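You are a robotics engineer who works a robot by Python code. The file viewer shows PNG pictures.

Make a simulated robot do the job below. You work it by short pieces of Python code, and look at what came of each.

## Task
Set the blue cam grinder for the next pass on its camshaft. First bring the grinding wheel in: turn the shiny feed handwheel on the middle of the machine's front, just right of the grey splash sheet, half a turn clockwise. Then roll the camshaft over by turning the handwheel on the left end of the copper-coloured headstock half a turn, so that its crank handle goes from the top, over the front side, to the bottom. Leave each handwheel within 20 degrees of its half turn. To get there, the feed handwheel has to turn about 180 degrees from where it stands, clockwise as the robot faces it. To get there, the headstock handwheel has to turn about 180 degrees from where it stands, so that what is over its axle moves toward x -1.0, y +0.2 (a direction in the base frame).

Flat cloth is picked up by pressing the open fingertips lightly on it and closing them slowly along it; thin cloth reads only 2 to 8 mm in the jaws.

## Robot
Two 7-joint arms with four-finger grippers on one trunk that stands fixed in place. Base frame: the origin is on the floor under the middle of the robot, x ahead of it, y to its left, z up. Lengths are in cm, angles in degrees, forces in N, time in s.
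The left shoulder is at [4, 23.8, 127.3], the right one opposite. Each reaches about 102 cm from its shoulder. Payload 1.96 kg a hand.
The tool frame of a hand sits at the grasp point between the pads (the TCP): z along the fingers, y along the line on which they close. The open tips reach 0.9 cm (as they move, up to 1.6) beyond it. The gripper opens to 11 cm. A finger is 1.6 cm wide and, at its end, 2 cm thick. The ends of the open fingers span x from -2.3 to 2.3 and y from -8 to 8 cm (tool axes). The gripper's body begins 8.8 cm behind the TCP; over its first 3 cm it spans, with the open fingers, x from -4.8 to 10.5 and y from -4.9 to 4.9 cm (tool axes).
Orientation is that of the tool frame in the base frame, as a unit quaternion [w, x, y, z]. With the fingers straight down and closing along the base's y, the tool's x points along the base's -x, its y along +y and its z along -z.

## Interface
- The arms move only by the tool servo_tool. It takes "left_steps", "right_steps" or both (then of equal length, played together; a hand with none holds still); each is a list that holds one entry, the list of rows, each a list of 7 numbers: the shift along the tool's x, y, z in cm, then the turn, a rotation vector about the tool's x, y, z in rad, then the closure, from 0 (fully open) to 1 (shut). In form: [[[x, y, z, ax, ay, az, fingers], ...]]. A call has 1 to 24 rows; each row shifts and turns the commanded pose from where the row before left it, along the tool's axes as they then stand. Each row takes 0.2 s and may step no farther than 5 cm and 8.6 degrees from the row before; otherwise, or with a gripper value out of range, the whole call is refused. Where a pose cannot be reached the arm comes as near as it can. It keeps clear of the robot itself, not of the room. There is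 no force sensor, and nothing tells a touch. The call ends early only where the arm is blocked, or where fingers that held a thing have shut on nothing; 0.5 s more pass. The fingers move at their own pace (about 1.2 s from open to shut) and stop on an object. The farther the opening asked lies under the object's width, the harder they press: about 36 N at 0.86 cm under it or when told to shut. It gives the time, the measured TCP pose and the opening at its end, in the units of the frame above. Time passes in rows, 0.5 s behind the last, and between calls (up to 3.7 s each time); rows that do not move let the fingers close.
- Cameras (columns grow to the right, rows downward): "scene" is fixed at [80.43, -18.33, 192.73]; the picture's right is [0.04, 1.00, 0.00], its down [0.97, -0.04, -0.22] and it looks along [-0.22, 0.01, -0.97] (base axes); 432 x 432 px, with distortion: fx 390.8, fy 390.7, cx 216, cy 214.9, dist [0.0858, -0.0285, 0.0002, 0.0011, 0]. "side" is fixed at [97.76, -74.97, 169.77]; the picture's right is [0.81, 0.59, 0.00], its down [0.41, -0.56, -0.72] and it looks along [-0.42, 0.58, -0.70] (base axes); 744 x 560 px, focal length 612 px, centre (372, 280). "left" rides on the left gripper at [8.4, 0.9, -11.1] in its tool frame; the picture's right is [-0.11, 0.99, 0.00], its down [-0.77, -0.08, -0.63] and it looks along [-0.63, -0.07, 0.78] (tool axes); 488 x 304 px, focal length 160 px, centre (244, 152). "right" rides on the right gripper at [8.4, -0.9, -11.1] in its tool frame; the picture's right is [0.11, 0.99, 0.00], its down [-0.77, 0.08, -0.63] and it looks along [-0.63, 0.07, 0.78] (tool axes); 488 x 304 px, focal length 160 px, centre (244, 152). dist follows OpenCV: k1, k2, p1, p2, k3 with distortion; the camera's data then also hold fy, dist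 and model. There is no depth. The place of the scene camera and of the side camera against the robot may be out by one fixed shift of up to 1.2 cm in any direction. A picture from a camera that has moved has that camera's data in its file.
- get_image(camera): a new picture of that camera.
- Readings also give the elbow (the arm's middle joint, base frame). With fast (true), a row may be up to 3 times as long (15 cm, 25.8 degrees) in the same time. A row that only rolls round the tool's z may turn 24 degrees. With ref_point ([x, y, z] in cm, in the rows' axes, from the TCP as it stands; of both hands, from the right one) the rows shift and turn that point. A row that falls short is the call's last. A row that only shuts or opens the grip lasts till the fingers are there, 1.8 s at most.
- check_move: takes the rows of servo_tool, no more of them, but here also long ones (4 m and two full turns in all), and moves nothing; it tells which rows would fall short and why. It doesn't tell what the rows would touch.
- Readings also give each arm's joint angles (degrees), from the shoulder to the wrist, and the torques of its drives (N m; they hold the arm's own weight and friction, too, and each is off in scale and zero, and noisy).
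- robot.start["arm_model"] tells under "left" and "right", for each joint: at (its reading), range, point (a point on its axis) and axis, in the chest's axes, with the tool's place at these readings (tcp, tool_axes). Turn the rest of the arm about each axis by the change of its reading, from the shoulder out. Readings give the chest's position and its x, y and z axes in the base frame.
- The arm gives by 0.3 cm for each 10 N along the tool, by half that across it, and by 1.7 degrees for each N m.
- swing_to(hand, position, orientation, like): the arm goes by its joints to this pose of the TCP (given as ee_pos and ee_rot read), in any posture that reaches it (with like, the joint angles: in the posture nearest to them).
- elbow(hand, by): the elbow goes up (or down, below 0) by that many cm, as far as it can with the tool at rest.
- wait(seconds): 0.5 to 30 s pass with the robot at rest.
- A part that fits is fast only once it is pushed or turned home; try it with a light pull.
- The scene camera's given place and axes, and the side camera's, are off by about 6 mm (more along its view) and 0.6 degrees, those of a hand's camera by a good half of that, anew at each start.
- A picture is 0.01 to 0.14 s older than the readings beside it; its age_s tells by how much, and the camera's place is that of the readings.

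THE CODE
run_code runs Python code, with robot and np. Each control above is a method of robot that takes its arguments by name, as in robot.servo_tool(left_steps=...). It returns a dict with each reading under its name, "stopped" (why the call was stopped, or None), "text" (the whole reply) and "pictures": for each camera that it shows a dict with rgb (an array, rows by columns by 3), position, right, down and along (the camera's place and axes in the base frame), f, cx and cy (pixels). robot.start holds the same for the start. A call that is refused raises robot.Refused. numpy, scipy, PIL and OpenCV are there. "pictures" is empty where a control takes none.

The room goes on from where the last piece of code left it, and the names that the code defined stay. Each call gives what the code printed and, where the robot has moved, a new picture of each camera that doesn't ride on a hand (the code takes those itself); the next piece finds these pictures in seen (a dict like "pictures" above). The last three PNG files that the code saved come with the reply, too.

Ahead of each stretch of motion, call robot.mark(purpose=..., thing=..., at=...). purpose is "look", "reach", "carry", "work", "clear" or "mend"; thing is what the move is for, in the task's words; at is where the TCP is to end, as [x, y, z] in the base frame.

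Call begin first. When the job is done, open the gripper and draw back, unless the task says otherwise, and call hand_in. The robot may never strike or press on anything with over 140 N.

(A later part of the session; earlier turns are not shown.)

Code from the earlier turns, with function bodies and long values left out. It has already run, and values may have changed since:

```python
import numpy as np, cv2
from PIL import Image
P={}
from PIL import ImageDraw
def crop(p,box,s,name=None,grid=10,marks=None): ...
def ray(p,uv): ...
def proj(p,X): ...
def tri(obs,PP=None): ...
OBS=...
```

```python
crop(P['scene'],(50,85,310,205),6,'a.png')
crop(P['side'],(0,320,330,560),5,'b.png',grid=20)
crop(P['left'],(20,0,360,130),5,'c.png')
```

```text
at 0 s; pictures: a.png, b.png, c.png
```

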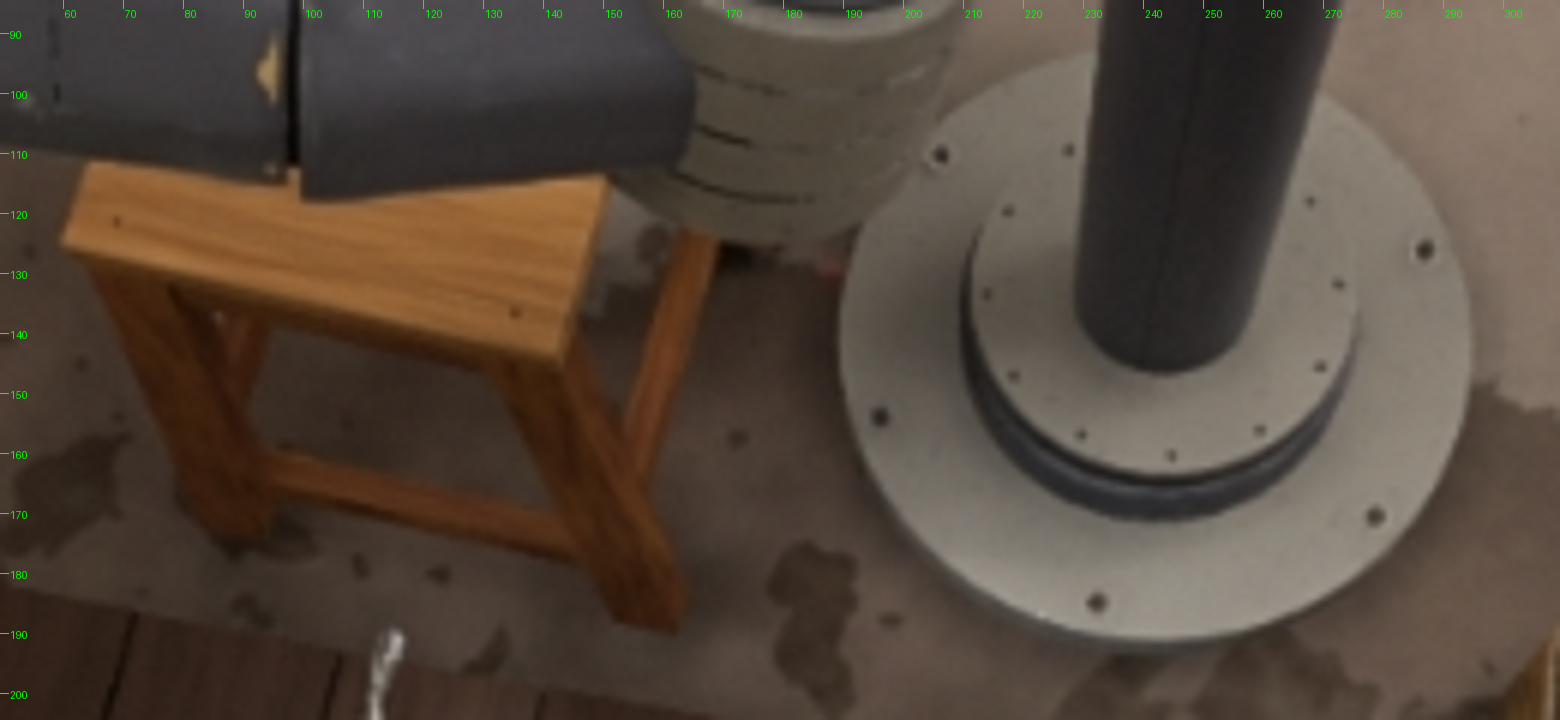

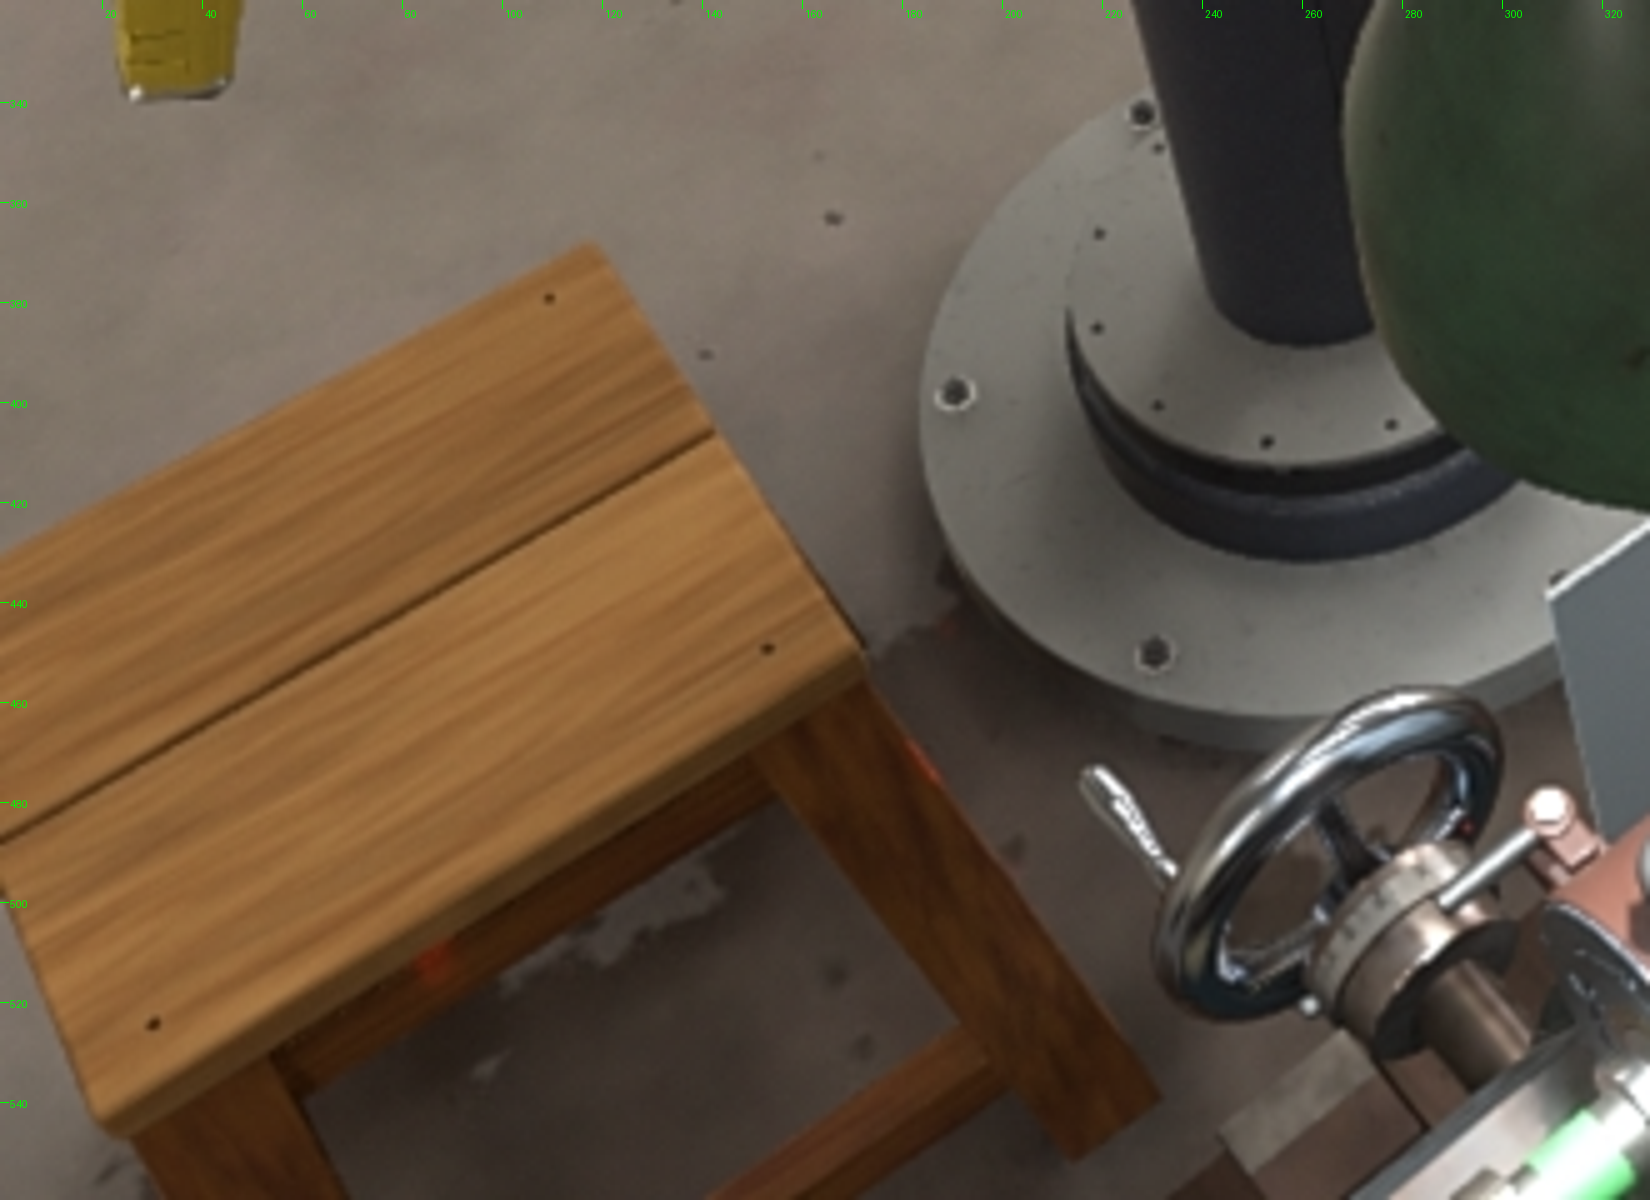

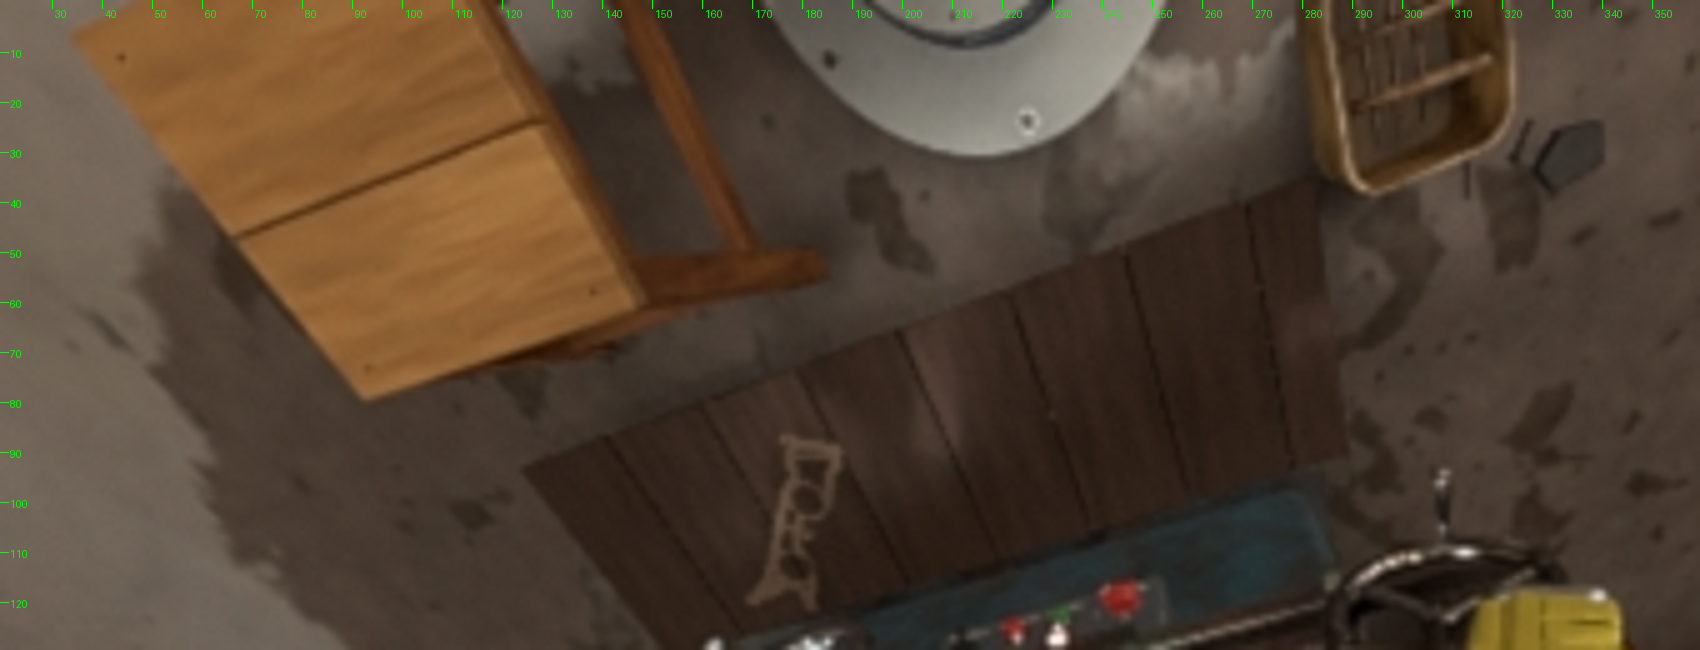

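```python
from scipy.optimize import least_squares
from scipy.spatial.transform import Rotation as Rot
def cv(x0,y0,s): return lambda X,Y:(x0+X/s-0.5,y0+Y/s-0.5)
S=cv(50,85,6);D=cv(0,320,5);L=cv(20,0,5)
OBS['sheetR']['side']=(309,438)
OBS['nailA']={'scene':S(116,221),'side':D(153,1024),'left':L(368,368)}
OBS['nailB']={'scene':S(515,313),'side':D(768,649),'left':L(593,291)}
OBS['estop']={'left':(243.4,119),'right':(334,59)}
OBS['red']={'left':(222,125),'right':(304.3,63)}
OBS['travtip']={'left':(308,93.5),'right':(461,21.5),'scene':(319.3,247.7)}
OBS['matcorner']={'left':L(521,468),'right':(156.7,7),'scene':(38.3,180.7)}
OBS['pin']={'scene':(113.3,224.5),'side':(261.3,520.6),'right':(263,60)}
OBS['bigknob']={'scene':(74.7,277.3),'side':(337.8,492.7),'right':(288.3,154.3)}
outer={'scene':{0:S(940,155),1:S(880,417),2:S(1097,602),3:S(1375,516),4:S(1425,250)},
       'side':{-1:D(1141,113),0:D(955,392),1:D(1155,653)},'left':{1:L(830,60),2:L(1027,121)}}
inner={'scene':dict(enumerate([S(*q) for q in [(1068,150),(1008,211),(987,294),(1013,376),(1081,435),(1171,455),(1260,430),(1320,367),(1339,284),(1310,202)]])),
       'side':{i-1:D(*q) for i,q in enumerate([(1158,148),(1099,233),(1097,328),(1158,405),(1267,442),(1391,424)])}}
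cams=['scene','side','left','right']
def adj(p,v,sh=0):
    # v: shift and rotation in camera axes
    q=dict(p);B=np.array([p['right'],p['down'],p['along']]).T
    q['position']=p['position']+B@v[:3]+sh
    B2=B@Rot.from_rotvec(np.radians(v[3:6])).as_matrix()
    q['right'],q['down'],q['along']=B2.T
    q['cx']=p['cx']-0.5;q['cy']=p['cy']-0.5
    return q
names=list(OBS)
def unpack(x):
    return {c:adj(P[c],x[6*i:6*i+6],x[24:27] if i<2 else 0) for i,c in enumerate(cams)}
def res(x,show=False):
    Q=unpack(x);r=[]
    for i in range(4):
        s=1 if i<2 else 0.55
        r+=list(x[6*i:6*i+3]/(np.array([.35,.35,.6])*s))+list(x[6*i+3:6*i+6]/(0.4*s))
    r+=list(x[24:27]/0.5)
    cx,cy,ro,zo,ao,ri,zi,ai=x[27:35]
    r+=[cx/3,cy/0.1]
    for dd,R_,z_,a_,n in((outer,ro,zo,ao,7),(inner,ri,zi,ai,12)):
        for c in dd:
            for k,uv in dd[c].items():
                a=a_+k*2*np.pi/n
                e=proj(Q[c],[cx+R_*np.cos(a),cy+R_*np.sin(a),z_])[0]-uv
                r+=list(e/0.3)
                if show:print(n,c,k,e)
    for j,nm in enumerate(names):
        X=x[35+3*j:38+3*j]
        for c,uv in OBS[nm].items():
            e=proj(Q[c],X)[0]-uv
            r+=list(e/(0.3 if 'nail' in nm else 0.6))
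        if show:print(nm,X,{c:(proj(Q[c],X)[0]-uv).round(1) for c,uv in OBS[nm].items()})
    return np.array(r)
x0=np.r_[np.zeros(27),0,0,24,3,-2.3,13,15,-2.6,np.concatenate([tri(OBS[n])[0] for n in names])]
sol=least_squares(res,x0,loss='soft_l1')
res(sol.x,True);print(sol.x[:24].reshape(4,6),sol.x[24:35],sol.cost)
Q=unpack(sol.x)
cov=np.linalg.inv(sol.jac.T@sol.jac);print(np.sqrt(np.diag(cov))[27:41])
```

```text
7 scene 0 [-7.45  0.79]
7 scene 1 [ 1.09 -1.97]
7 scene 2 [-1.04 -5.48]
7 scene 3 [-3.71  0.49]
7 scene 4 [6.84 7.68]
7 side -1 [-26.99   1.04]
7 side 0 [-4.51 -0.02]
7 side 1 [  2.89 -13.02]
7 left 1 [-0.    2.16]
7 left 2 [-2.57 -0.1 ]
12 scene 0 [ 0.22 -0.03]
12 scene 1 [-0.   -0.03]
12 scene 2 [ 0.09 -0.12]
12 scene 3 [ 0.2  -0.08]
12 scene 4 [0.11 0.01]
12 scene 5 [0.12 0.  ]
12 scene 6 [-0.09 -0.05]
12 scene 7 [ 0.1 -0.1]
12 scene 8 [-0.02 -0.19]
12 scene 9 [ 0.02 -0.01]
12 side -1 [ 0.1  -0.25]
12 side 0 [ 0.05 -0.07]
12 side 1 [ 0.11 -0.03]
12 side 2 [0.05 0.21]
12 side 3 [-0.01  0.13]
12 side 4 [0.1  0.24]
feedtip [ 43.39 -48.86  68.62] {'scene': array([0.3, 0.1]), 'side': array([-0.1, -0.2]), 'right': array([-0.2,  0.5]), 'left': array([-0.3, -0.4])}
headtip [85.85  0.26 98.45] {'scene': array([ 0.4, -0.4]), 'side': array([ 0. , -0.2]), 'right': array([-0.6,  0.4])}
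oil1 [ 82.6  -14.33  98.24] {'scene': array([-0.2, -0. ]), 'side': array([0.1, 0.1]), 'right': array([ 0.1, -0.3]), 'left': array([0.2, 0.2])}
oil2 [ 81.08 -21.23  98.22] {'scene': array([ 0.1, -0.4]), 'side': array([-0.1,  0.3]), 'right': array([0.3, 0.6]), 'left': array([ 0.2, -0.1])}
sheetR [ 59.7  -40.95  85.88] {'scene': array([ 0.2, -0.1]), 'right': array([0.3, 0.1]), 'left': array([0.7, 0.3]), 'side': array([-0.4,  0.2])}
sheetL [ 66.31 -16.    85.49] {'scene': array([-0. ,  0.3]), 'right': array([0.3, 0.2]), 'left': array([-0.9, -0.6])}
knob [ 67.4  -49.05  93.56] {'scene': array([-0.2,  0. ]), 'side': array([-0.,  0.]), 'right': array([ 0.3, -0.1])}
nailA [  7.74 -73.12  45.7 ] {'scene': array([-0.1,  0.2]), 'side': array([ 0. , -0.1]), 'left': array([-0. , -0.1])}
nailB [ 14.76 -46.93  45.56] {'scene': array([-0.2,  0.3]), 'side': array([-0. , -0.1]), 'left': array([ 0. , -0.2])}
estop [ 67.23 -17.52  50.09] {'left': array([0.1, 0.1]), 'right': array([-0. , -0.1])}
red [ 64.6  -30.81  49.92] {'left': array([0.3, 0.4]), 'right': array([-0.2, -0.3])}
travtip [64.14 17.2  64.64] {'left': array([0.5, 0.1]), 'right': array([ 0. , -0.3]), 'scene': array([-0.4,  0.2])}
matcorner [  19.22 -100.72    6.71] {'left': array([ 0.1, -0. ]), 'right': array([-0. ,  0.1]), 'scene': array([-0. , -0.1])}
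pin [ 54.45 -49.86  66.08] {'scene': array([0.1, 0.1]), 'side': array([-0.1, -0. ]), 'right': array([0., 0.])}
bigknob [ 73.52 -50.25  99.67] {'scene': array([-0.3,  0.2]), 'side': array([ 0.1, -0.2]), 'right': array([-0.2, -0.5])}
[[-0.16  0.12  0.04 -0.38  0.65 -0.54]
 [-0.18 -0.08  0.16 -0.52 -0.17  0.5 ]
 [-0.03 -0.08 -0.14 -0.   -0.24 -0.18]
 [ 0.04  0.11  0.19 -0.07 -0.01  0.04]] [-0.18 -0.49 -0.04 -0.95  0.01 24.92 12.12 -2.08 14.49 12.23 -2.62] 300.1677275408603
[0.57 0.1  0.4  1.5  0.02 0.11 1.38 0.   0.32 0.26 0.62 0.37 0.31 0.45]
at 0 s; pictures: none, as the robot has not moved
```

```python
def res(x,show=False):
    Q=unpack(x);r=[]
    for i in range(4):
        s=1 if i<2 else 0.55
        r+=list(x[6*i:6*i+3]/(np.array([.35,.35,.6])*s))+list(x[6*i+3:6*i+6]/(0.4*s))
    r+=list(x[24:27]/0.5)
    cx,cy,ro,zo,ao,ri,zi,ai=x[27:35]
    r+=[cx/3,cy/0.1]
    for dd,R_,z_,a_,n in((outer,ro,zo,ao,6),(inner,ri,zi,ai,12)):
        for c in dd:
            for k,uv in dd[c].items():
                a=a_+k*2*np.pi/n
                e=proj(Q[c],[cx+R_*np.cos(a),cy+R_*np.sin(a),z_])[0]-uv
                r+=list(e/0.3)
                if show and n==6:print(n,c,k,e)
    for j,nm in enumerate(names):
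        X=x[35+3*j:38+3*j]
        for c,uv in OBS[nm].items():
            e=proj(Q[c],X)[0]-uv
            r+=list(e/(0.3 if 'nail' in nm else 0.5))
        if show:print(nm,X,{c:(proj(Q[c],X)[0]-uv).round(1) for c,uv in OBS[nm].items()})
    return np.array(r)
sol=least_squares(res,x0,loss='soft_l1')
res(sol.x,True);print(sol.x[:24].reshape(4,6),sol.x[24:35],np.degrees(sol.x[[31,34]]),sol.cost)
Q=unpack(sol.x)
cov=np.linalg.inv(sol.jac.T@sol.jac);print(np.sqrt(np.diag(cov))[27:41])
```

```text
6 scene 0 [ 0.06 -0.08]
6 scene 1 [-0.02 -0.03]
6 scene 2 [0.11 0.19]
6 scene 3 [-0.07 -0.  ]
6 scene 4 [-0.11 -0.12]
6 side -1 [ 0.18 -0.02]
6 side 0 [-0.08  0.07]
6 side 1 [-0.02 -0.05]
6 left 1 [0.03 0.02]
6 left 2 [ 0.02 -0.02]
feedtip [ 43.35 -48.74  68.44] {'scene': array([0.4, 0. ]), 'side': array([-0. , -0.1]), 'right': array([-0.2,  0.6]), 'left': array([-0.3, -0.3])}
headtip [85.86  0.4  98.41] {'scene': array([ 0.5, -0.2]), 'side': array([-0.1, -0.2]), 'right': array([-0.5,  0.5])}
oil1 [ 82.6  -14.21  98.17] {'scene': array([-0.2,  0.1]), 'side': array([0., 0.]), 'right': array([ 0.1, -0.3]), 'left': array([0.1, 0.1])}
oil2 [ 81.09 -21.11  98.13] {'scene': array([ 0. , -0.3]), 'side': array([-0. ,  0.2]), 'right': array([0.3, 0.6]), 'left': array([ 0.1, -0.2])}
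sheetR [ 59.69 -40.85  85.73] {'scene': array([ 0.2, -0.2]), 'right': array([0.2, 0.1]), 'left': array([0.6, 0.3]), 'side': array([-0.3,  0.2])}
sheetL [ 66.28 -15.88  85.41] {'scene': array([-0. ,  0.3]), 'right': array([0.3, 0.2]), 'left': array([-1.1, -0.6])}
knob [ 67.39 -48.97  93.39] {'scene': array([-0.3, -0. ]), 'side': array([0.1, 0. ]), 'right': array([ 0.2, -0.2])}
nailA [  7.63 -72.99  45.42] {'scene': array([0.1, 0. ]), 'side': array([-0.,  0.]), 'left': array([-0.1,  0. ])}
nailB [ 14.65 -46.76  45.34] {'scene': array([0. , 0.1]), 'side': array([-0., -0.]), 'left': array([-0.1, -0. ])}
estop [ 67.27 -17.27  49.77] {'left': array([0. , 0.1]), 'right': array([-0., -0.])}
red [ 64.63 -30.6   49.57] {'left': array([0.3, 0.4]), 'right': array([-0.2, -0.3])}
travtip [64.09 17.39 64.57] {'left': array([0.1, 0.1]), 'right': array([ 0. , -0.3]), 'scene': array([-0.2,  0.3])}
matcorner [  18.99 -100.95    5.65] {'left': array([ 0., -0.]), 'right': array([-0.1,  0.1]), 'scene': array([ 0. , -0.1])}
pin [ 54.43 -49.74  65.91] {'scene': array([0.1, 0.1]), 'side': array([-0.1,  0. ]), 'right': array([0., 0.])}
bigknob [ 73.51 -50.18  99.47] {'scene': array([-0.5,  0.1]), 'side': array([ 0.2, -0.2]), 'right': array([-0.3, -0.7])}
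[[-0.06  0.1   0.08 -0.36  0.67 -0.6 ]
 [-0.23  0.02  0.05 -0.39 -0.12  0.44]
 [-0.   -0.05 -0.29  0.12 -0.12 -0.07]
 [ 0.06  0.07  0.2  -0.02  0.03  0.05]] [-0.15 -0.53 -0.15 -0.69 -0.   24.69  3.83 -2.33 14.43 12.81 -2.62] [-133.7  -149.93] 17.585049415180464
[0.54 0.1  0.16 1.18 0.   0.09 1.09 0.   0.31 0.24 0.53 0.35 0.29 0.42]
at 0 s; pictures: none, as the robot has not moved
```

```python
def axes(yaw):
    a=np.radians(yaw)
    ex=np.array([np.cos(a),np.sin(a),0]);ey=np.array([-np.sin(a),np.cos(a),0])
    return ex,ey,np.array([0,0,1.])
def onz(c,uv,z,PP=None):
    o,d=ray((PP or Q)[c],uv);return o+d*(z-o[2])/d[2]
# machine yaw from rails
for a,b,z in [((833,912),(1045,952),78),((815,1050),(1032,1092),78),((150,965),(800,1085),80),((120,543),(880,680),5),((170,1003),(830,1130),75)]:
    A=onz('scene',np.array(a)/3-.5,z);B=onz('scene',np.array(b)/3-.5,z)
    print(np.degrees(np.arctan2(-(B-A)[0],(B-A)[1])))
f1=cv(200,440,9);f2=cv(85,175,12);f3=cv(235,10,12)
silF={'side':[f1(*q) for q in [(740,152),(820,163),(880,210),(907,290),(890,380),(600,208),(500,280),(420,360),(340,465),(290,560),(275,640),(300,715),(360,752),(430,760),(520,735),(780,280),(700,292),(620,335),(480,455),(420,550)]],
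'scene':[f2(*q) for q in [(255,425),(300,383),(400,370),(550,390),(700,440),(770,490),(790,530),(760,570),(680,588),(300,490),(400,548)]],
'right':[f3(*q) for q in [(248,480),(280,520),(400,385),(500,368),(620,368),(700,378),(718,420),(700,470),(600,497)]]}
h1=cv(500,275,9);h2=cv(225,275,12);h3=cv(370,60,9)
silH={'side':[h1(*q) for q in [(220,460),(240,365),(300,295),(380,260),(470,255),(570,278),(720,368),(800,460),(870,570),(905,680),(913,770),(890,870),(820,930),(720,947),(630,935),(315,440),(400,350),(480,358),(580,405),(680,490),(760,600),(805,740),(790,820),(720,858)]],
'scene':[h2(*q) for q in [(520,178),(560,220),(580,330),(568,500),(545,680),(510,800),(470,880),(430,897),(385,850),(372,740),(480,220),(440,330)]],
'right':[h3(*q) for q in [(570,425),(480,440),(680,450),(780,505),(818,600),(805,700),(700,805),(600,845),(500,838),(715,620),(690,520),(580,470),(680,750),(570,805)]]}
th=np.linspace(0,2*np.pi,720)
def circ(C,u,v,R): return C+R*(np.outer(np.cos(th),u)+np.outer(np.sin(th),v))
def sres(sil,C,u,R,r,PP=None):
    PP=PP or Q
    pts=circ(C,u,np.array([0,0,1.]),R);out=[]
    for c in sil:
        for uv in sil[c]:
            o,d=ray(PP[c],uv);w=pts-o
            out.append(np.linalg.norm(w-np.outer(w@d,d),axis=1).min()-r)
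    return np.array(out)
sF=least_squares(lambda x:sres(silF,x[:3],axes(x[3])[1],x[4],x[5]),[51,-44,66,-13,6,1]);print(sF.x,sF.fun)
sH=least_squares(lambda x:sres(silH,x[:3],axes(x[3])[0],x[4],x[5]),[84,-6,92,-13,6.5,.8]);print(sH.x,sH.fun)
PT={n:sol.x[35+3*j:38+3*j] for j,n in enumerate(names)}
for yaw in(-12,-13,-14):
    M=np.array(axes(yaw))
    print(yaw,M@(PT['feedtip']-sF.x[:3]),M@(PT['pin']-sF.x[:3]),M@(PT['headtip']-sH.x[:3]),M@(PT['oil2']-sH.x[:3]),M@(PT['bigknob']-sH.x[:3]))
```

```text
-11.918531497547562
-11.74894398928924
-12.180943391786029
-12.249863683386693
-12.47585833716402
[ 51.3  -45.03  65.79 -12.25   6.05   1.18] [ 0.03 -0.11 -0.15  0.    0.11 -0.03 -0.07 -0.12 -0.13 -0.02  0.08  0.11
  0.03  0.05  0.03  0.08 -0.05 -0.1  -0.2  -0.12 -0.   -0.04  0.21  0.34
  0.24  0.02  0.09 -0.09  0.08 -0.08  0.42 -0.4   0.07 -0.16 -0.01 -0.15
 -0.06 -0.04  0.2  -0.08]
[ 84.62  -5.69  91.81 -12.79   6.36   0.84] [ 0.05  0.04 -0.02 -0.01  0.03  0.1   0.11 -0.03 -0.06 -0.12 -0.09  0.09
  0.05 -0.09 -0.11 -0.02 -0.    0.06  0.13  0.2   0.23  0.19  0.07  0.01
 -0.05 -0.22 -0.01  0.02  0.15  0.07  0.06  0.04 -0.11 -0.   -0.26 -0.19
  0.03  0.26 -0.28  0.03 -0.    0.07 -0.03  0.16  0.03  0.25 -0.11 -0.2
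 -0.17 -0.36]
-12 [-7.01 -5.28  2.65] [ 4.04 -3.96  0.12] [-0.06  6.21  6.6 ] [ -0.25 -15.82   6.32] [ -1.62 -45.83   7.66]
-13 [-6.92 -5.41  2.65] [ 4.11 -3.89  0.12] [-0.17  6.21  6.6 ] [  0.03 -15.82   6.32] [ -0.82 -45.85   7.66]
-14 [-6.82 -5.53  2.65] [ 4.17 -3.82  0.12] [-0.27  6.2   6.6 ] [  0.31 -15.82   6.32] [ -0.02 -45.85   7.66]
at 0 s; pictures: none, as the robot has not moved
```

```python
ex,ey,ez=axes(-12.2);M=np.array([ex,ey,ez])
CF=sF.x[:3].copy();CH=sH.x[:3].copy()
g=cv(440,240,5);s3=cv(0,0,3)
for nm,o in {'boxFR':{'side':g(300,413),'scene':s3(857,800),'right':(443,65.5),'left':(289.5,137)},
 'boxFL':{'side':g(585,195),'scene':s3(1056,835)},
 'rail1a':{'side':g(793,434),'scene':s3(1045,952)},
 'rail2a':{'side':g(1075,615),'scene':s3(1032,1092)},
 'lampc':{'side':(350,350),'scene':(28,278)},
 }.items():
    X,e=tri(o,Q);print(nm,X,M@(X-CH),e)
silT={'side':[g(*q) for q in [(215,510),(245,405),(320,275),(400,205),(470,172),(530,195),(260,572),(265,490),(380,275),(460,213)]],
'scene':[s3(843,785),s3(1050,812),s3(950,777)],'left':[(284.6,126),(291,114),(311,108.5),(325,111),(299,134.5)]}
sT=least_squares(lambda x:sres(silT,x[:3],ey,x[3],x[4],Q),[70,14,74,10,1]);print(sT.x,M@(sT.x[:3]-CH),sT.fun)
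def ov(c,pts): return [tuple(q) for q in proj(Q[c],pts)]
hF=np.array([PT['feedtip']+ex*t for t in range(8)]);hH=np.array([PT['headtip']-ey*t for t in range(7)])
mF=np.r_[circ(CF,ey,ez,6.05)[::15],hF,[CF+ex*t for t in range(0,15)]]
mH=np.r_[circ(CH,ex,ez,6.4)[::15],hH,[CH-ey*t for t in range(0,15)]]
def side_by(ims,name):
    W=sum(i.width for i in ims);H=max(i.height for i in ims);o=Image.new('RGB',(W,H));x=0
    for i in ims:o.paste(i,(x,0));x+=i.width
    o.save(name)
side_by([crop(P['side'],(200,440,320,550),8,marks=ov('side',mF)),crop(P['scene'],(95,180,160,260),10,marks=ov('scene',mF))],'a.png')
side_by([crop(P['side'],(510,280,615,390),8,marks=ov('side',mH)),crop(P['scene'],(235,280,305,360),10,marks=ov('scene',mH))],'b.png')
side_by([crop(P['side'],(0,140,200,350),4,grid=20),crop(P['scene'],(0,95,60,175),8),crop(P['scene'],(250,0,365,100),6)],'c.png')
```

```text
boxFR [70.81  3.04 79.27] [-15.34   5.61 -12.54] {'side': array([-0.1,  1.1]), 'scene': array([ 0.1, -0.4]), 'right': array([0.8, 0.3]), 'left': array([-0. , -0.1])}
boxFL [74.69 21.68 78.79] [-15.49  24.65 -13.02] {'side': array([ 0.1, -0. ]), 'scene': array([-0., -0.])}
rail1a [85.74 22.24 70.31] [ -4.81  27.54 -21.51] {'side': array([-0.1, -0. ]), 'scene': array([0. , 0.1])}
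rail2a [98.61 19.32 70.5 ] [  8.39  27.4  -21.31] {'side': array([ 0.1, -0. ]), 'scene': array([-0., -0.])}
lampc [ 75.22 -48.56 126.26] [ -0.13 -43.89  34.44] {'side': array([0.5, 0.1]), 'scene': array([-0.1, -0.2])}
[70.88 13.58 73.5  10.07  0.75] [-17.5   15.93 -18.31] [ 0.23  0.06  0.15 -0.35 -0.53 -0.01  0.16  0.23  0.16  0.61 -0.03 -0.59
  0.16  0.07 -0.33 -0.41  0.49 -0.07]
at 0 s; pictures: a.png, b.png, c.png
```

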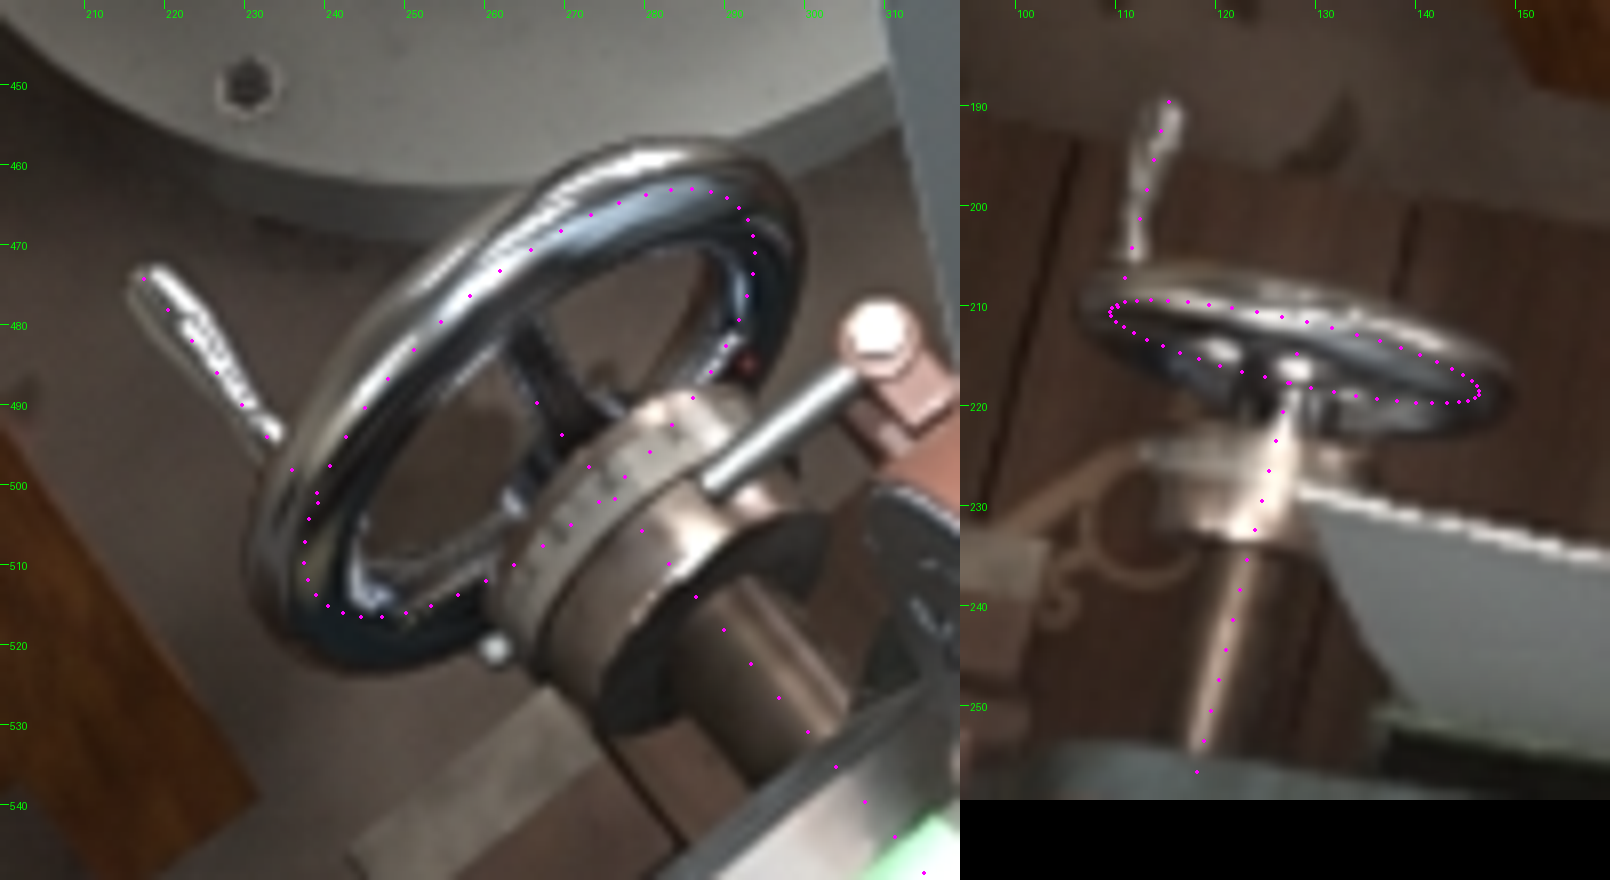

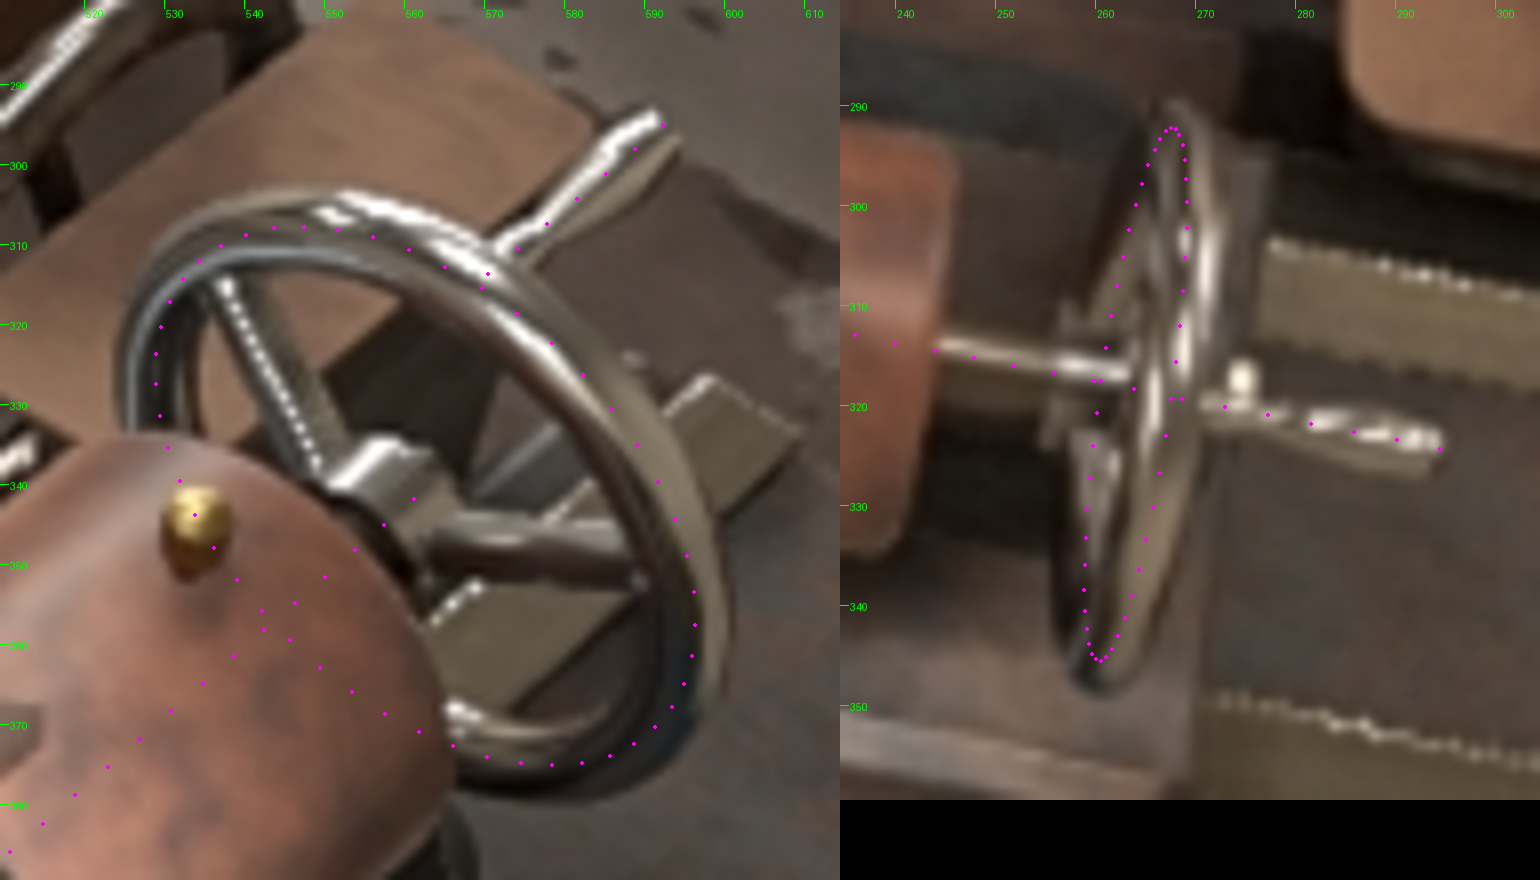

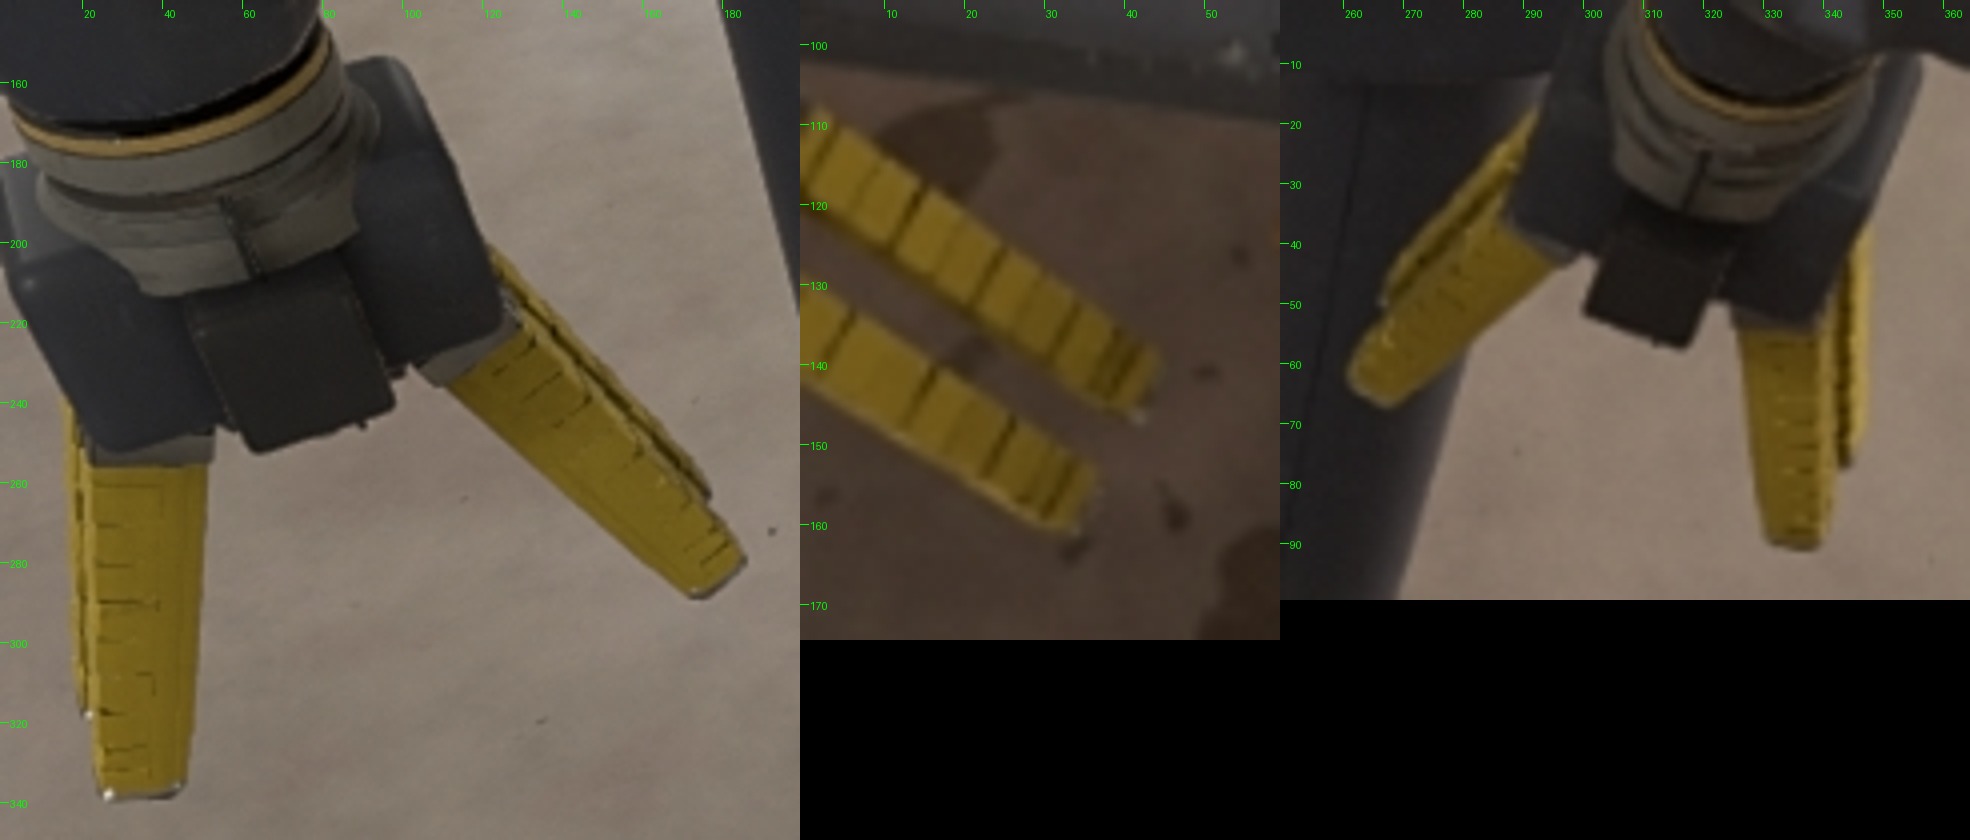

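```python
from scipy.spatial.transform import Slerp
AM=robot.start['arm_model'];CHEST=np.array([0,0,127.3])
def fk(h,q,pts=False):
    m=AM[h];R=np.eye(3);t=np.zeros(3);ps=[];ax=[]
    for i in range(7):
        p=np.array(m['point'][i]);a=np.array(m['axis'][i]);a=a/np.linalg.norm(a)
        ps.append(R@p+t+CHEST);ax.append(R@a)
        Ri=Rot.from_rotvec(a*np.radians(q[i]-m['at'][i])).as_matrix()
        t=t+R@(p-Ri@p);R=R@Ri
    p=R@np.array(m['tcp'])+t+CHEST;T=R@Rot.from_matrix(np.array(m['tool_axes']).T).as_matrix()
    return (p,T,np.array(ps),np.array(ax)) if pts else (p,T)
def ik(h,q,p,T,it=30):
    q=np.array(q,float);lo,hi=np.array(AM[h]['range']).T
    for _ in range(it):
        p0,T0,ps,ax=fk(h,q,True)
        e=np.r_[(p-p0)/30,Rot.from_matrix(T@T0.T).as_rotvec()]
        if np.linalg.norm(e)<1e-4:break
        J=np.r_[np.cross(ax,p0-ps).T/30,ax.T]
        dq=J.T@np.linalg.solve(J@J.T+1e-4*np.eye(6),e)
        dq*=min(1,0.3/np.abs(dq).max())
        q=np.clip(q+np.degrees(dq),lo+1,hi-1)
    return q,np.linalg.norm(e)
def q2R(q): return Rot.from_quat([q[1],q[2],q[3],q[0]]).as_matrix()
def R2q(R):
    q=Rot.from_matrix(R).as_quat();return [q[3],q[0],q[1],q[2]]
def pose(r,h): return np.array(r[h+'_ee_pos'],float),q2R(r[h+'_ee_rot'])
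CMD={h:pose(robot.start,h) for h in('left','right')}
last=robot.start
def rows(start,path):
    p,T=start;out=[]
    for p1,T1,g in path:
        out.append([float(v) for v in np.r_[T.T@(p1-p),Rot.from_matrix(T.T@T1).as_rotvec(),g]]);p,T=p1,T1
    return out
def stats(rw):
    a=np.array(rw);return len(a),np.linalg.norm(a[:,:3],axis=1).max(),np.degrees(np.linalg.norm(a[:,3:6],axis=1).max())
def prof(n,r0=0.2,r1=0.25):
    u=(np.arange(n)+.5)/n;v=np.minimum(1,np.minimum(u/r0 if r0 else 1,(1-u)/r1 if r1 else 1))*np.ones(n);return np.cumsum(v)/v.sum()
def bez(ctrl,T0,T1,g0,g1,n,r0=.2,r1=.25,rs=(0,1)):
    from math import comb
    c=np.array(ctrl);k=len(c)-1;u=np.linspace(0,1,400)
    B=sum(np.outer(comb(k,i)*u**i*(1-u)**(k-i),c[i]) for i in range(k+1))
    s=np.r_[0,np.cumsum(np.linalg.norm(np.diff(B,axis=0),axis=1))];s/=s[-1]
    sl=Slerp([0,1],Rot.from_matrix([T0,T1]));out=[]
    for w in prof(n,r0,r1):
        w=min(w,1)
        out.append((np.array([np.interp(w,s,B[:,j]) for j in range(3)]),sl(np.clip((w-rs[0])/(rs[1]-rs[0]),0,1)).as_matrix(),g0+(g1-g0)*w))
    return out
def sim(h,q,path,every=2):
    for i,(p,T,g) in enumerate(path):
        q,e=ik(h,q,p,T)
        if i%every==0 or i==len(path)-1:
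            ps=fk(h,q,True)[2];print(i,q.round(0),'err %.3f'%e,'tcp',p.round(0),'elb',ps[3].round(0),'wr',ps[5].round(0))
    return q
def radF(a): a=np.radians(a);return np.cos(a)*ez-np.sin(a)*ey
RF=6.0
def poseF(a,t=50,d=5.2,deep=0.5,back=0):
    r=radF(a);t=np.radians(t)
    z=np.cos(t)*ex+np.sin(t)*r;x=-np.sin(t)*ex+np.cos(t)*r
    T=np.array([x,np.cross(z,x),z]).T
    return CF+RF*r-d*ex+(deep-back)*z,T
a0=63.4
p1,T1=poseF(a0,back=5)
p0,T0=CMD['right']
print(p1,T1,np.degrees(Rot.from_matrix(T0.T@T1).magnitude()))
app=bez([p0,p0+np.array([-3,2,-20]),p1-10*ex+3*ey+8*ez,p1],T0,T1,0,0.55,22)
print(stats(rows(CMD['right'],app)))
q=sim('right',last['right_joint angles'],app)
turn=[(*poseF(a0+180*w),1) for w in np.linspace(0,1,13)]
q=sim('right',q,turn,1)
print(robot.check_move(right_steps=[rows(CMD['right'],app[1::2]+turn)])['text'])
```

```text
[ 42.91 -45.55  66.93] [[-0.87 -0.09  0.48]
 [-0.4  -0.44 -0.81]
 [ 0.29 -0.89  0.34]] 125.06901914253126
(22, np.float64(3.5469828851484806), np.float64(7.3178681413183355))
0 [101.  -6.  75.  95.  29. 132.  63.] err 0.000 tcp [ 49. -56. 124.] elb [ 47. -23. 137.] wr [ 49. -56. 147.]
2 [ 94.  -9.  71. 101.  36. 127.  61.] err 0.000 tcp [ 49. -56. 121.] elb [ 48. -20. 132.] wr [ 49. -53. 143.]
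4 [ 80. -14.  63. 112.  51. 120.  60.] err 0.000 tcp [ 47. -54. 115.] elb [ 47. -16. 121.] wr [ 47. -47. 136.]
6 [ 61. -19.  54. 122.  67. 112.  63.] err 0.000 tcp [ 46. -53. 108.] elb [ 42. -12. 108.] wr [ 45. -41. 127.]
8 [ 39. -22.  43. 128.  82. 103.  75.] err 0.000 tcp [ 44. -51. 101.] elb [32. -9. 96.] wr [ 43. -35. 117.]
10 [ 16. -21.  30. 127.  91.  89.  97.] err 0.000 tcp [ 42. -49.  95.] elb [19. -9. 88.] wr [ 39. -30. 106.]
12 [ -0. -18.  21. 120.  87.  73. 123.] err 0.000 tcp [ 41. -47.  88.] elb [  7. -11.  85.] wr [ 36. -26.  95.]
14 [ -9. -14.  15. 106.  70.  66. 151.] err 0.000 tcp [ 40. -46.  81.] elb [  0. -14.  84.] wr [ 33. -24.  83.]
16 [-11.  -6.   8.  86.  48.  74. 171.] err 0.000 tcp [ 40. -45.  74.] elb [ -1. -19.  83.] wr [ 31. -24.  71.]
18 [ -5.   7. -10.  66.  43.  97. 171.] err 0.001 tcp [ 41. -45.  69.] elb [  3. -28.  83.] wr [ 31. -25.  63.]
20 [  0.  11. -20.  53.  42. 107. 171.] err 0.002 tcp [ 43. -45.  67.] elb [  7. -31.  84.] wr [ 32. -27.  60.]
21 [  1.  11. -22.  52.  43. 109. 171.] err 0.001 tcp [ 43. -46.  67.] elb [  8. -31.  84.] wr [ 32. -27.  59.]
0 [  3.  16. -24.  53.  49. 106. 171.] err 0.002 tcp [ 45. -50.  69.] elb [ 10. -35.  85.] wr [ 34. -31.  61.]
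1 [  4.  23. -37.  62.  69. 110. 171.] err 0.036 tcp [ 45. -50.  67.] elb [ 10. -39.  86.] wr [ 35. -30.  64.]
2 [  6.  28. -45.  70.  86. 111. 171.] err 0.146 tcp [ 45. -50.  65.] elb [ 10. -43.  88.] wr [ 35. -30.  66.]
3 [ -2.  22. -24.  77.  93.  89. 171.] err 0.271 tcp [ 45. -50.  64.] elb [  5. -39.  86.] wr [ 34. -31.  69.]
4 [ -5.  -6.  21.  83.  99.  42. 171.] err 0.168 tcp [ 45. -49.  62.] elb [  4. -21.  83.] wr [ 34. -32.  72.]
5 [ -6.  -5.  22.  87. 125.  43. 168.] err 0.000 tcp [ 46. -48.  61.] elb [  3. -22.  83.] wr [ 34. -34.  74.]
6 [ -7.   0.  19.  90. 146.  48. 163.] err 0.000 tcp [ 46. -47.  60.] elb [  1. -25.  83.] wr [ 33. -36.  76.]
7 [-10.   8.  13.  91. 163.  51. 168.] err 0.022 tcp [ 46. -45.  60.] elb [ -0. -31.  84.] wr [ 33. -39.  77.]
8 [-11.  17.   7.  92. 163.  50. 171.] err 0.432 tcp [ 47. -44.  59.] elb [ -1. -37.  85.] wr [ 32. -41.  78.]
9 [-12.  24.   3.  95. 163.  50. 171.] err 0.853 tcp [ 47. -42.  60.] elb [ -1. -42.  87.] wr [ 32. -43.  80.]
10 [-12.  32.  -3.  97. 163.  47. 171.] err 1.290 tcp [ 47. -41.  60.] elb [ -1. -47.  90.] wr [ 33. -45.  83.]
11 [ -9.  45. -17.  98. 163.  34. 171.] err 1.846 tcp [ 48. -39.  62.] elb [  2. -54.  95.] wr [ 34. -46.  84.]
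12 [ 19.  60. -62.  90.  94. -41. 133.] err 2.008 tcp [ 48. -38.  63.] elb [ 14. -61. 104.] wr [ 38. -48.  83.]
right hand would fall short: row 14, 15, 16, 17, 18, 19, 20, 21, 22, 23, 24 (row 14: joint 7 at its end (1 is at the shoulder); short by 1.0 cm and 8.0 degrees; another posture of the arm reaches the last pose)
at 0 s; pictures: scene, side
```

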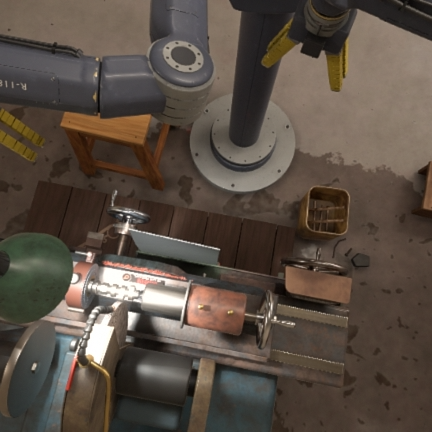

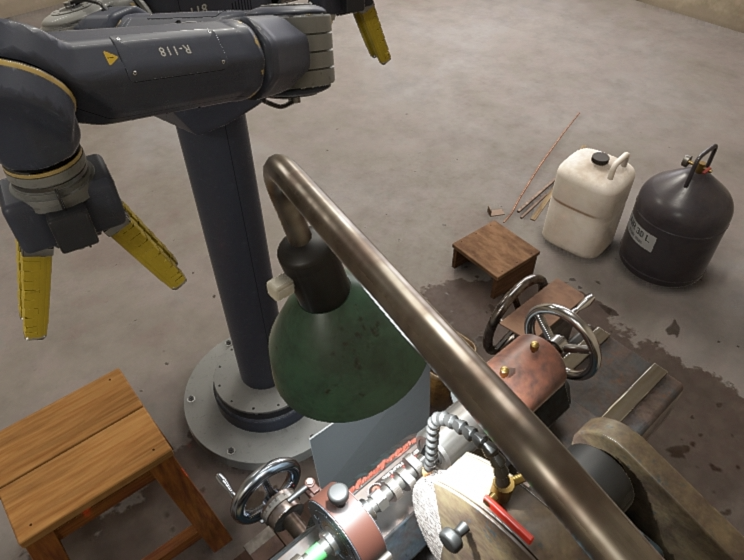

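```python
mid=poseF(a0+90)
qm,e=ik('right',[-5,15,0,88,0,-50,0],*mid);print(qm,e)
print('back');qa=sim('right',qm,[(*poseF(a0+90-15*i),1) for i in range(7)]+[(*poseF(a0,back=5),1)],1)
print('fwd');qb=sim('right',qm,[(*poseF(a0+90+15*i),1) for i in range(7)],1)
qs=np.array(last['right_joint angles'])
for w in np.linspace(0,1,11):
    p,T,ps,ax=fk('right',qs+(qa-qs)*w,True);print(round(w,1),p.round(0),T[:,2],T[:,0],ps[3].round(0),ps[5].round(0))
```

```text
[ -8.45   3.63  14.2   90.23  -9.41 -49.81  15.02] 4.080179078411922e-06
back
0 [ -8.   4.  14.  90.  -9. -50.  15.] err 0.000 tcp [ 46. -47.  60.] elb [  1. -27.  83.] wr [ 33. -36.  76.]
1 [ -7.   0.  15.  87. -32. -48.  18.] err 0.000 tcp [ 46. -48.  61.] elb [  2. -25.  83.] wr [ 34. -34.  74.]
2 [ -6.  -2.  15.  83. -55. -47.  27.] err 0.000 tcp [ 45. -49.  62.] elb [  3. -23.  83.] wr [ 34. -32.  72.]
3 [ -5.  -2.  14.  77. -75. -53.  37.] err 0.000 tcp [ 45. -50.  64.] elb [  4. -23.  83.] wr [ 34. -31.  69.]
4 [ -3.  -1.  12.  70. -88. -62.  46.] err 0.000 tcp [ 45. -50.  65.] elb [  5. -24.  83.] wr [ 35. -30.  66.]
5 [ -1.   1.  10.  62. -98. -73.  52.] err 0.000 tcp [ 45. -50.  67.] elb [  6. -25.  83.] wr [ 35. -30.  64.]
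6 [   2.    2.    9.   53. -105.  -85.   57.] err 0.000 tcp [ 45. -50.  69.] elb [  9. -26.  83.] wr [ 34. -31.  61.]
7 [  -0.   -1.    9.   52. -106.  -90.   60.] err 0.000 tcp [ 43. -46.  67.] elb [  7. -24.  83.] wr [ 32. -27.  59.]
fwd
0 [ -8.   4.  14.  90.  -9. -50.  15.] err 0.000 tcp [ 46. -47.  60.] elb [  1. -27.  83.] wr [ 33. -36.  76.]
1 [-10.   7.  14.  91.  11. -51.  13.] err 0.000 tcp [ 46. -45.  60.] elb [ -0. -30.  84.] wr [ 33. -39.  77.]
2 [-11.  12.  12.  91.  31. -50.  13.] err 0.000 tcp [ 47. -44.  59.] elb [ -1. -34.  84.] wr [ 32. -42.  77.]
3 [-11.  18.   9.  88.  51. -46.  11.] err 0.000 tcp [ 47. -42.  60.] elb [ -1. -38.  85.] wr [ 31. -44.  76.]
4 [-12.  23.   5.  84.  74. -40.   3.] err 0.000 tcp [ 47. -41.  60.] elb [ -1. -42.  87.] wr [ 31. -47.  75.]
5 [-11.  25.   4.  79. 102. -42. -10.] err 0.000 tcp [ 48. -39.  62.] elb [ -0. -43.  87.] wr [ 30. -49.  73.]
6 [ -9.  23.   7.  72. 123. -53. -16.] err 0.000 tcp [ 48. -38.  63.] elb [  1. -41.  87.] wr [ 30. -51.  71.]
0.0 [ 49. -56. 124.] [ 0. -0. -1.] [-0.91  0.41 -0.  ] [ 47. -23. 138.] [ 49. -56. 147.]
0.1 [ 40. -62. 126.] [-0.59 -0.33 -0.74] [-0.8   0.31  0.51] [ 48. -23. 130.] [ 54. -55. 143.]
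0.2 [ 40. -66. 135.] [-0.82 -0.57 -0.11] [-0.35  0.33  0.88] [ 48. -23. 122.] [ 59. -53. 137.]
0.3 [ 50. -65. 142.] [-0.55 -0.65  0.52] [0.27 0.45 0.85] [ 47. -23. 115.] [ 62. -50. 130.]
0.4 [ 66. -61. 139.] [ 0.02 -0.6   0.8 ] [0.73 0.55 0.4 ] [ 44. -24. 108.] [ 65. -47. 121.]
0.5 [ 79. -56. 125.] [ 0.58 -0.53  0.63] [ 0.79  0.54 -0.28] [ 40. -24. 101.] [ 66. -44. 111.]
0.6 [ 84. -53. 104.] [ 0.83 -0.53  0.19] [ 0.43  0.37 -0.82] [ 35. -24.  96.] [ 65. -41. 100.]
0.7 [ 78. -52.  84.] [ 0.74 -0.65 -0.18] [-0.15  0.09 -0.98] [ 29. -24.  91.] [ 61. -37.  88.]
0.8 [ 65. -53.  72.] [ 0.51 -0.83 -0.24] [-0.66 -0.2  -0.72] [ 22. -24.  87.] [ 54. -34.  77.]
0.9 [ 53. -51.  67.] [ 0.39 -0.92 -0.  ] [-0.9  -0.38 -0.21] [ 15. -24.  84.] [ 44. -30.  67.]
1.0 [ 43. -46.  67.] [ 0.48 -0.81  0.34] [-0.87 -0.4   0.29] [  7. -24.  83.] [ 32. -27.  59.]
at 0 s; pictures: none, as the robot has not moved
```

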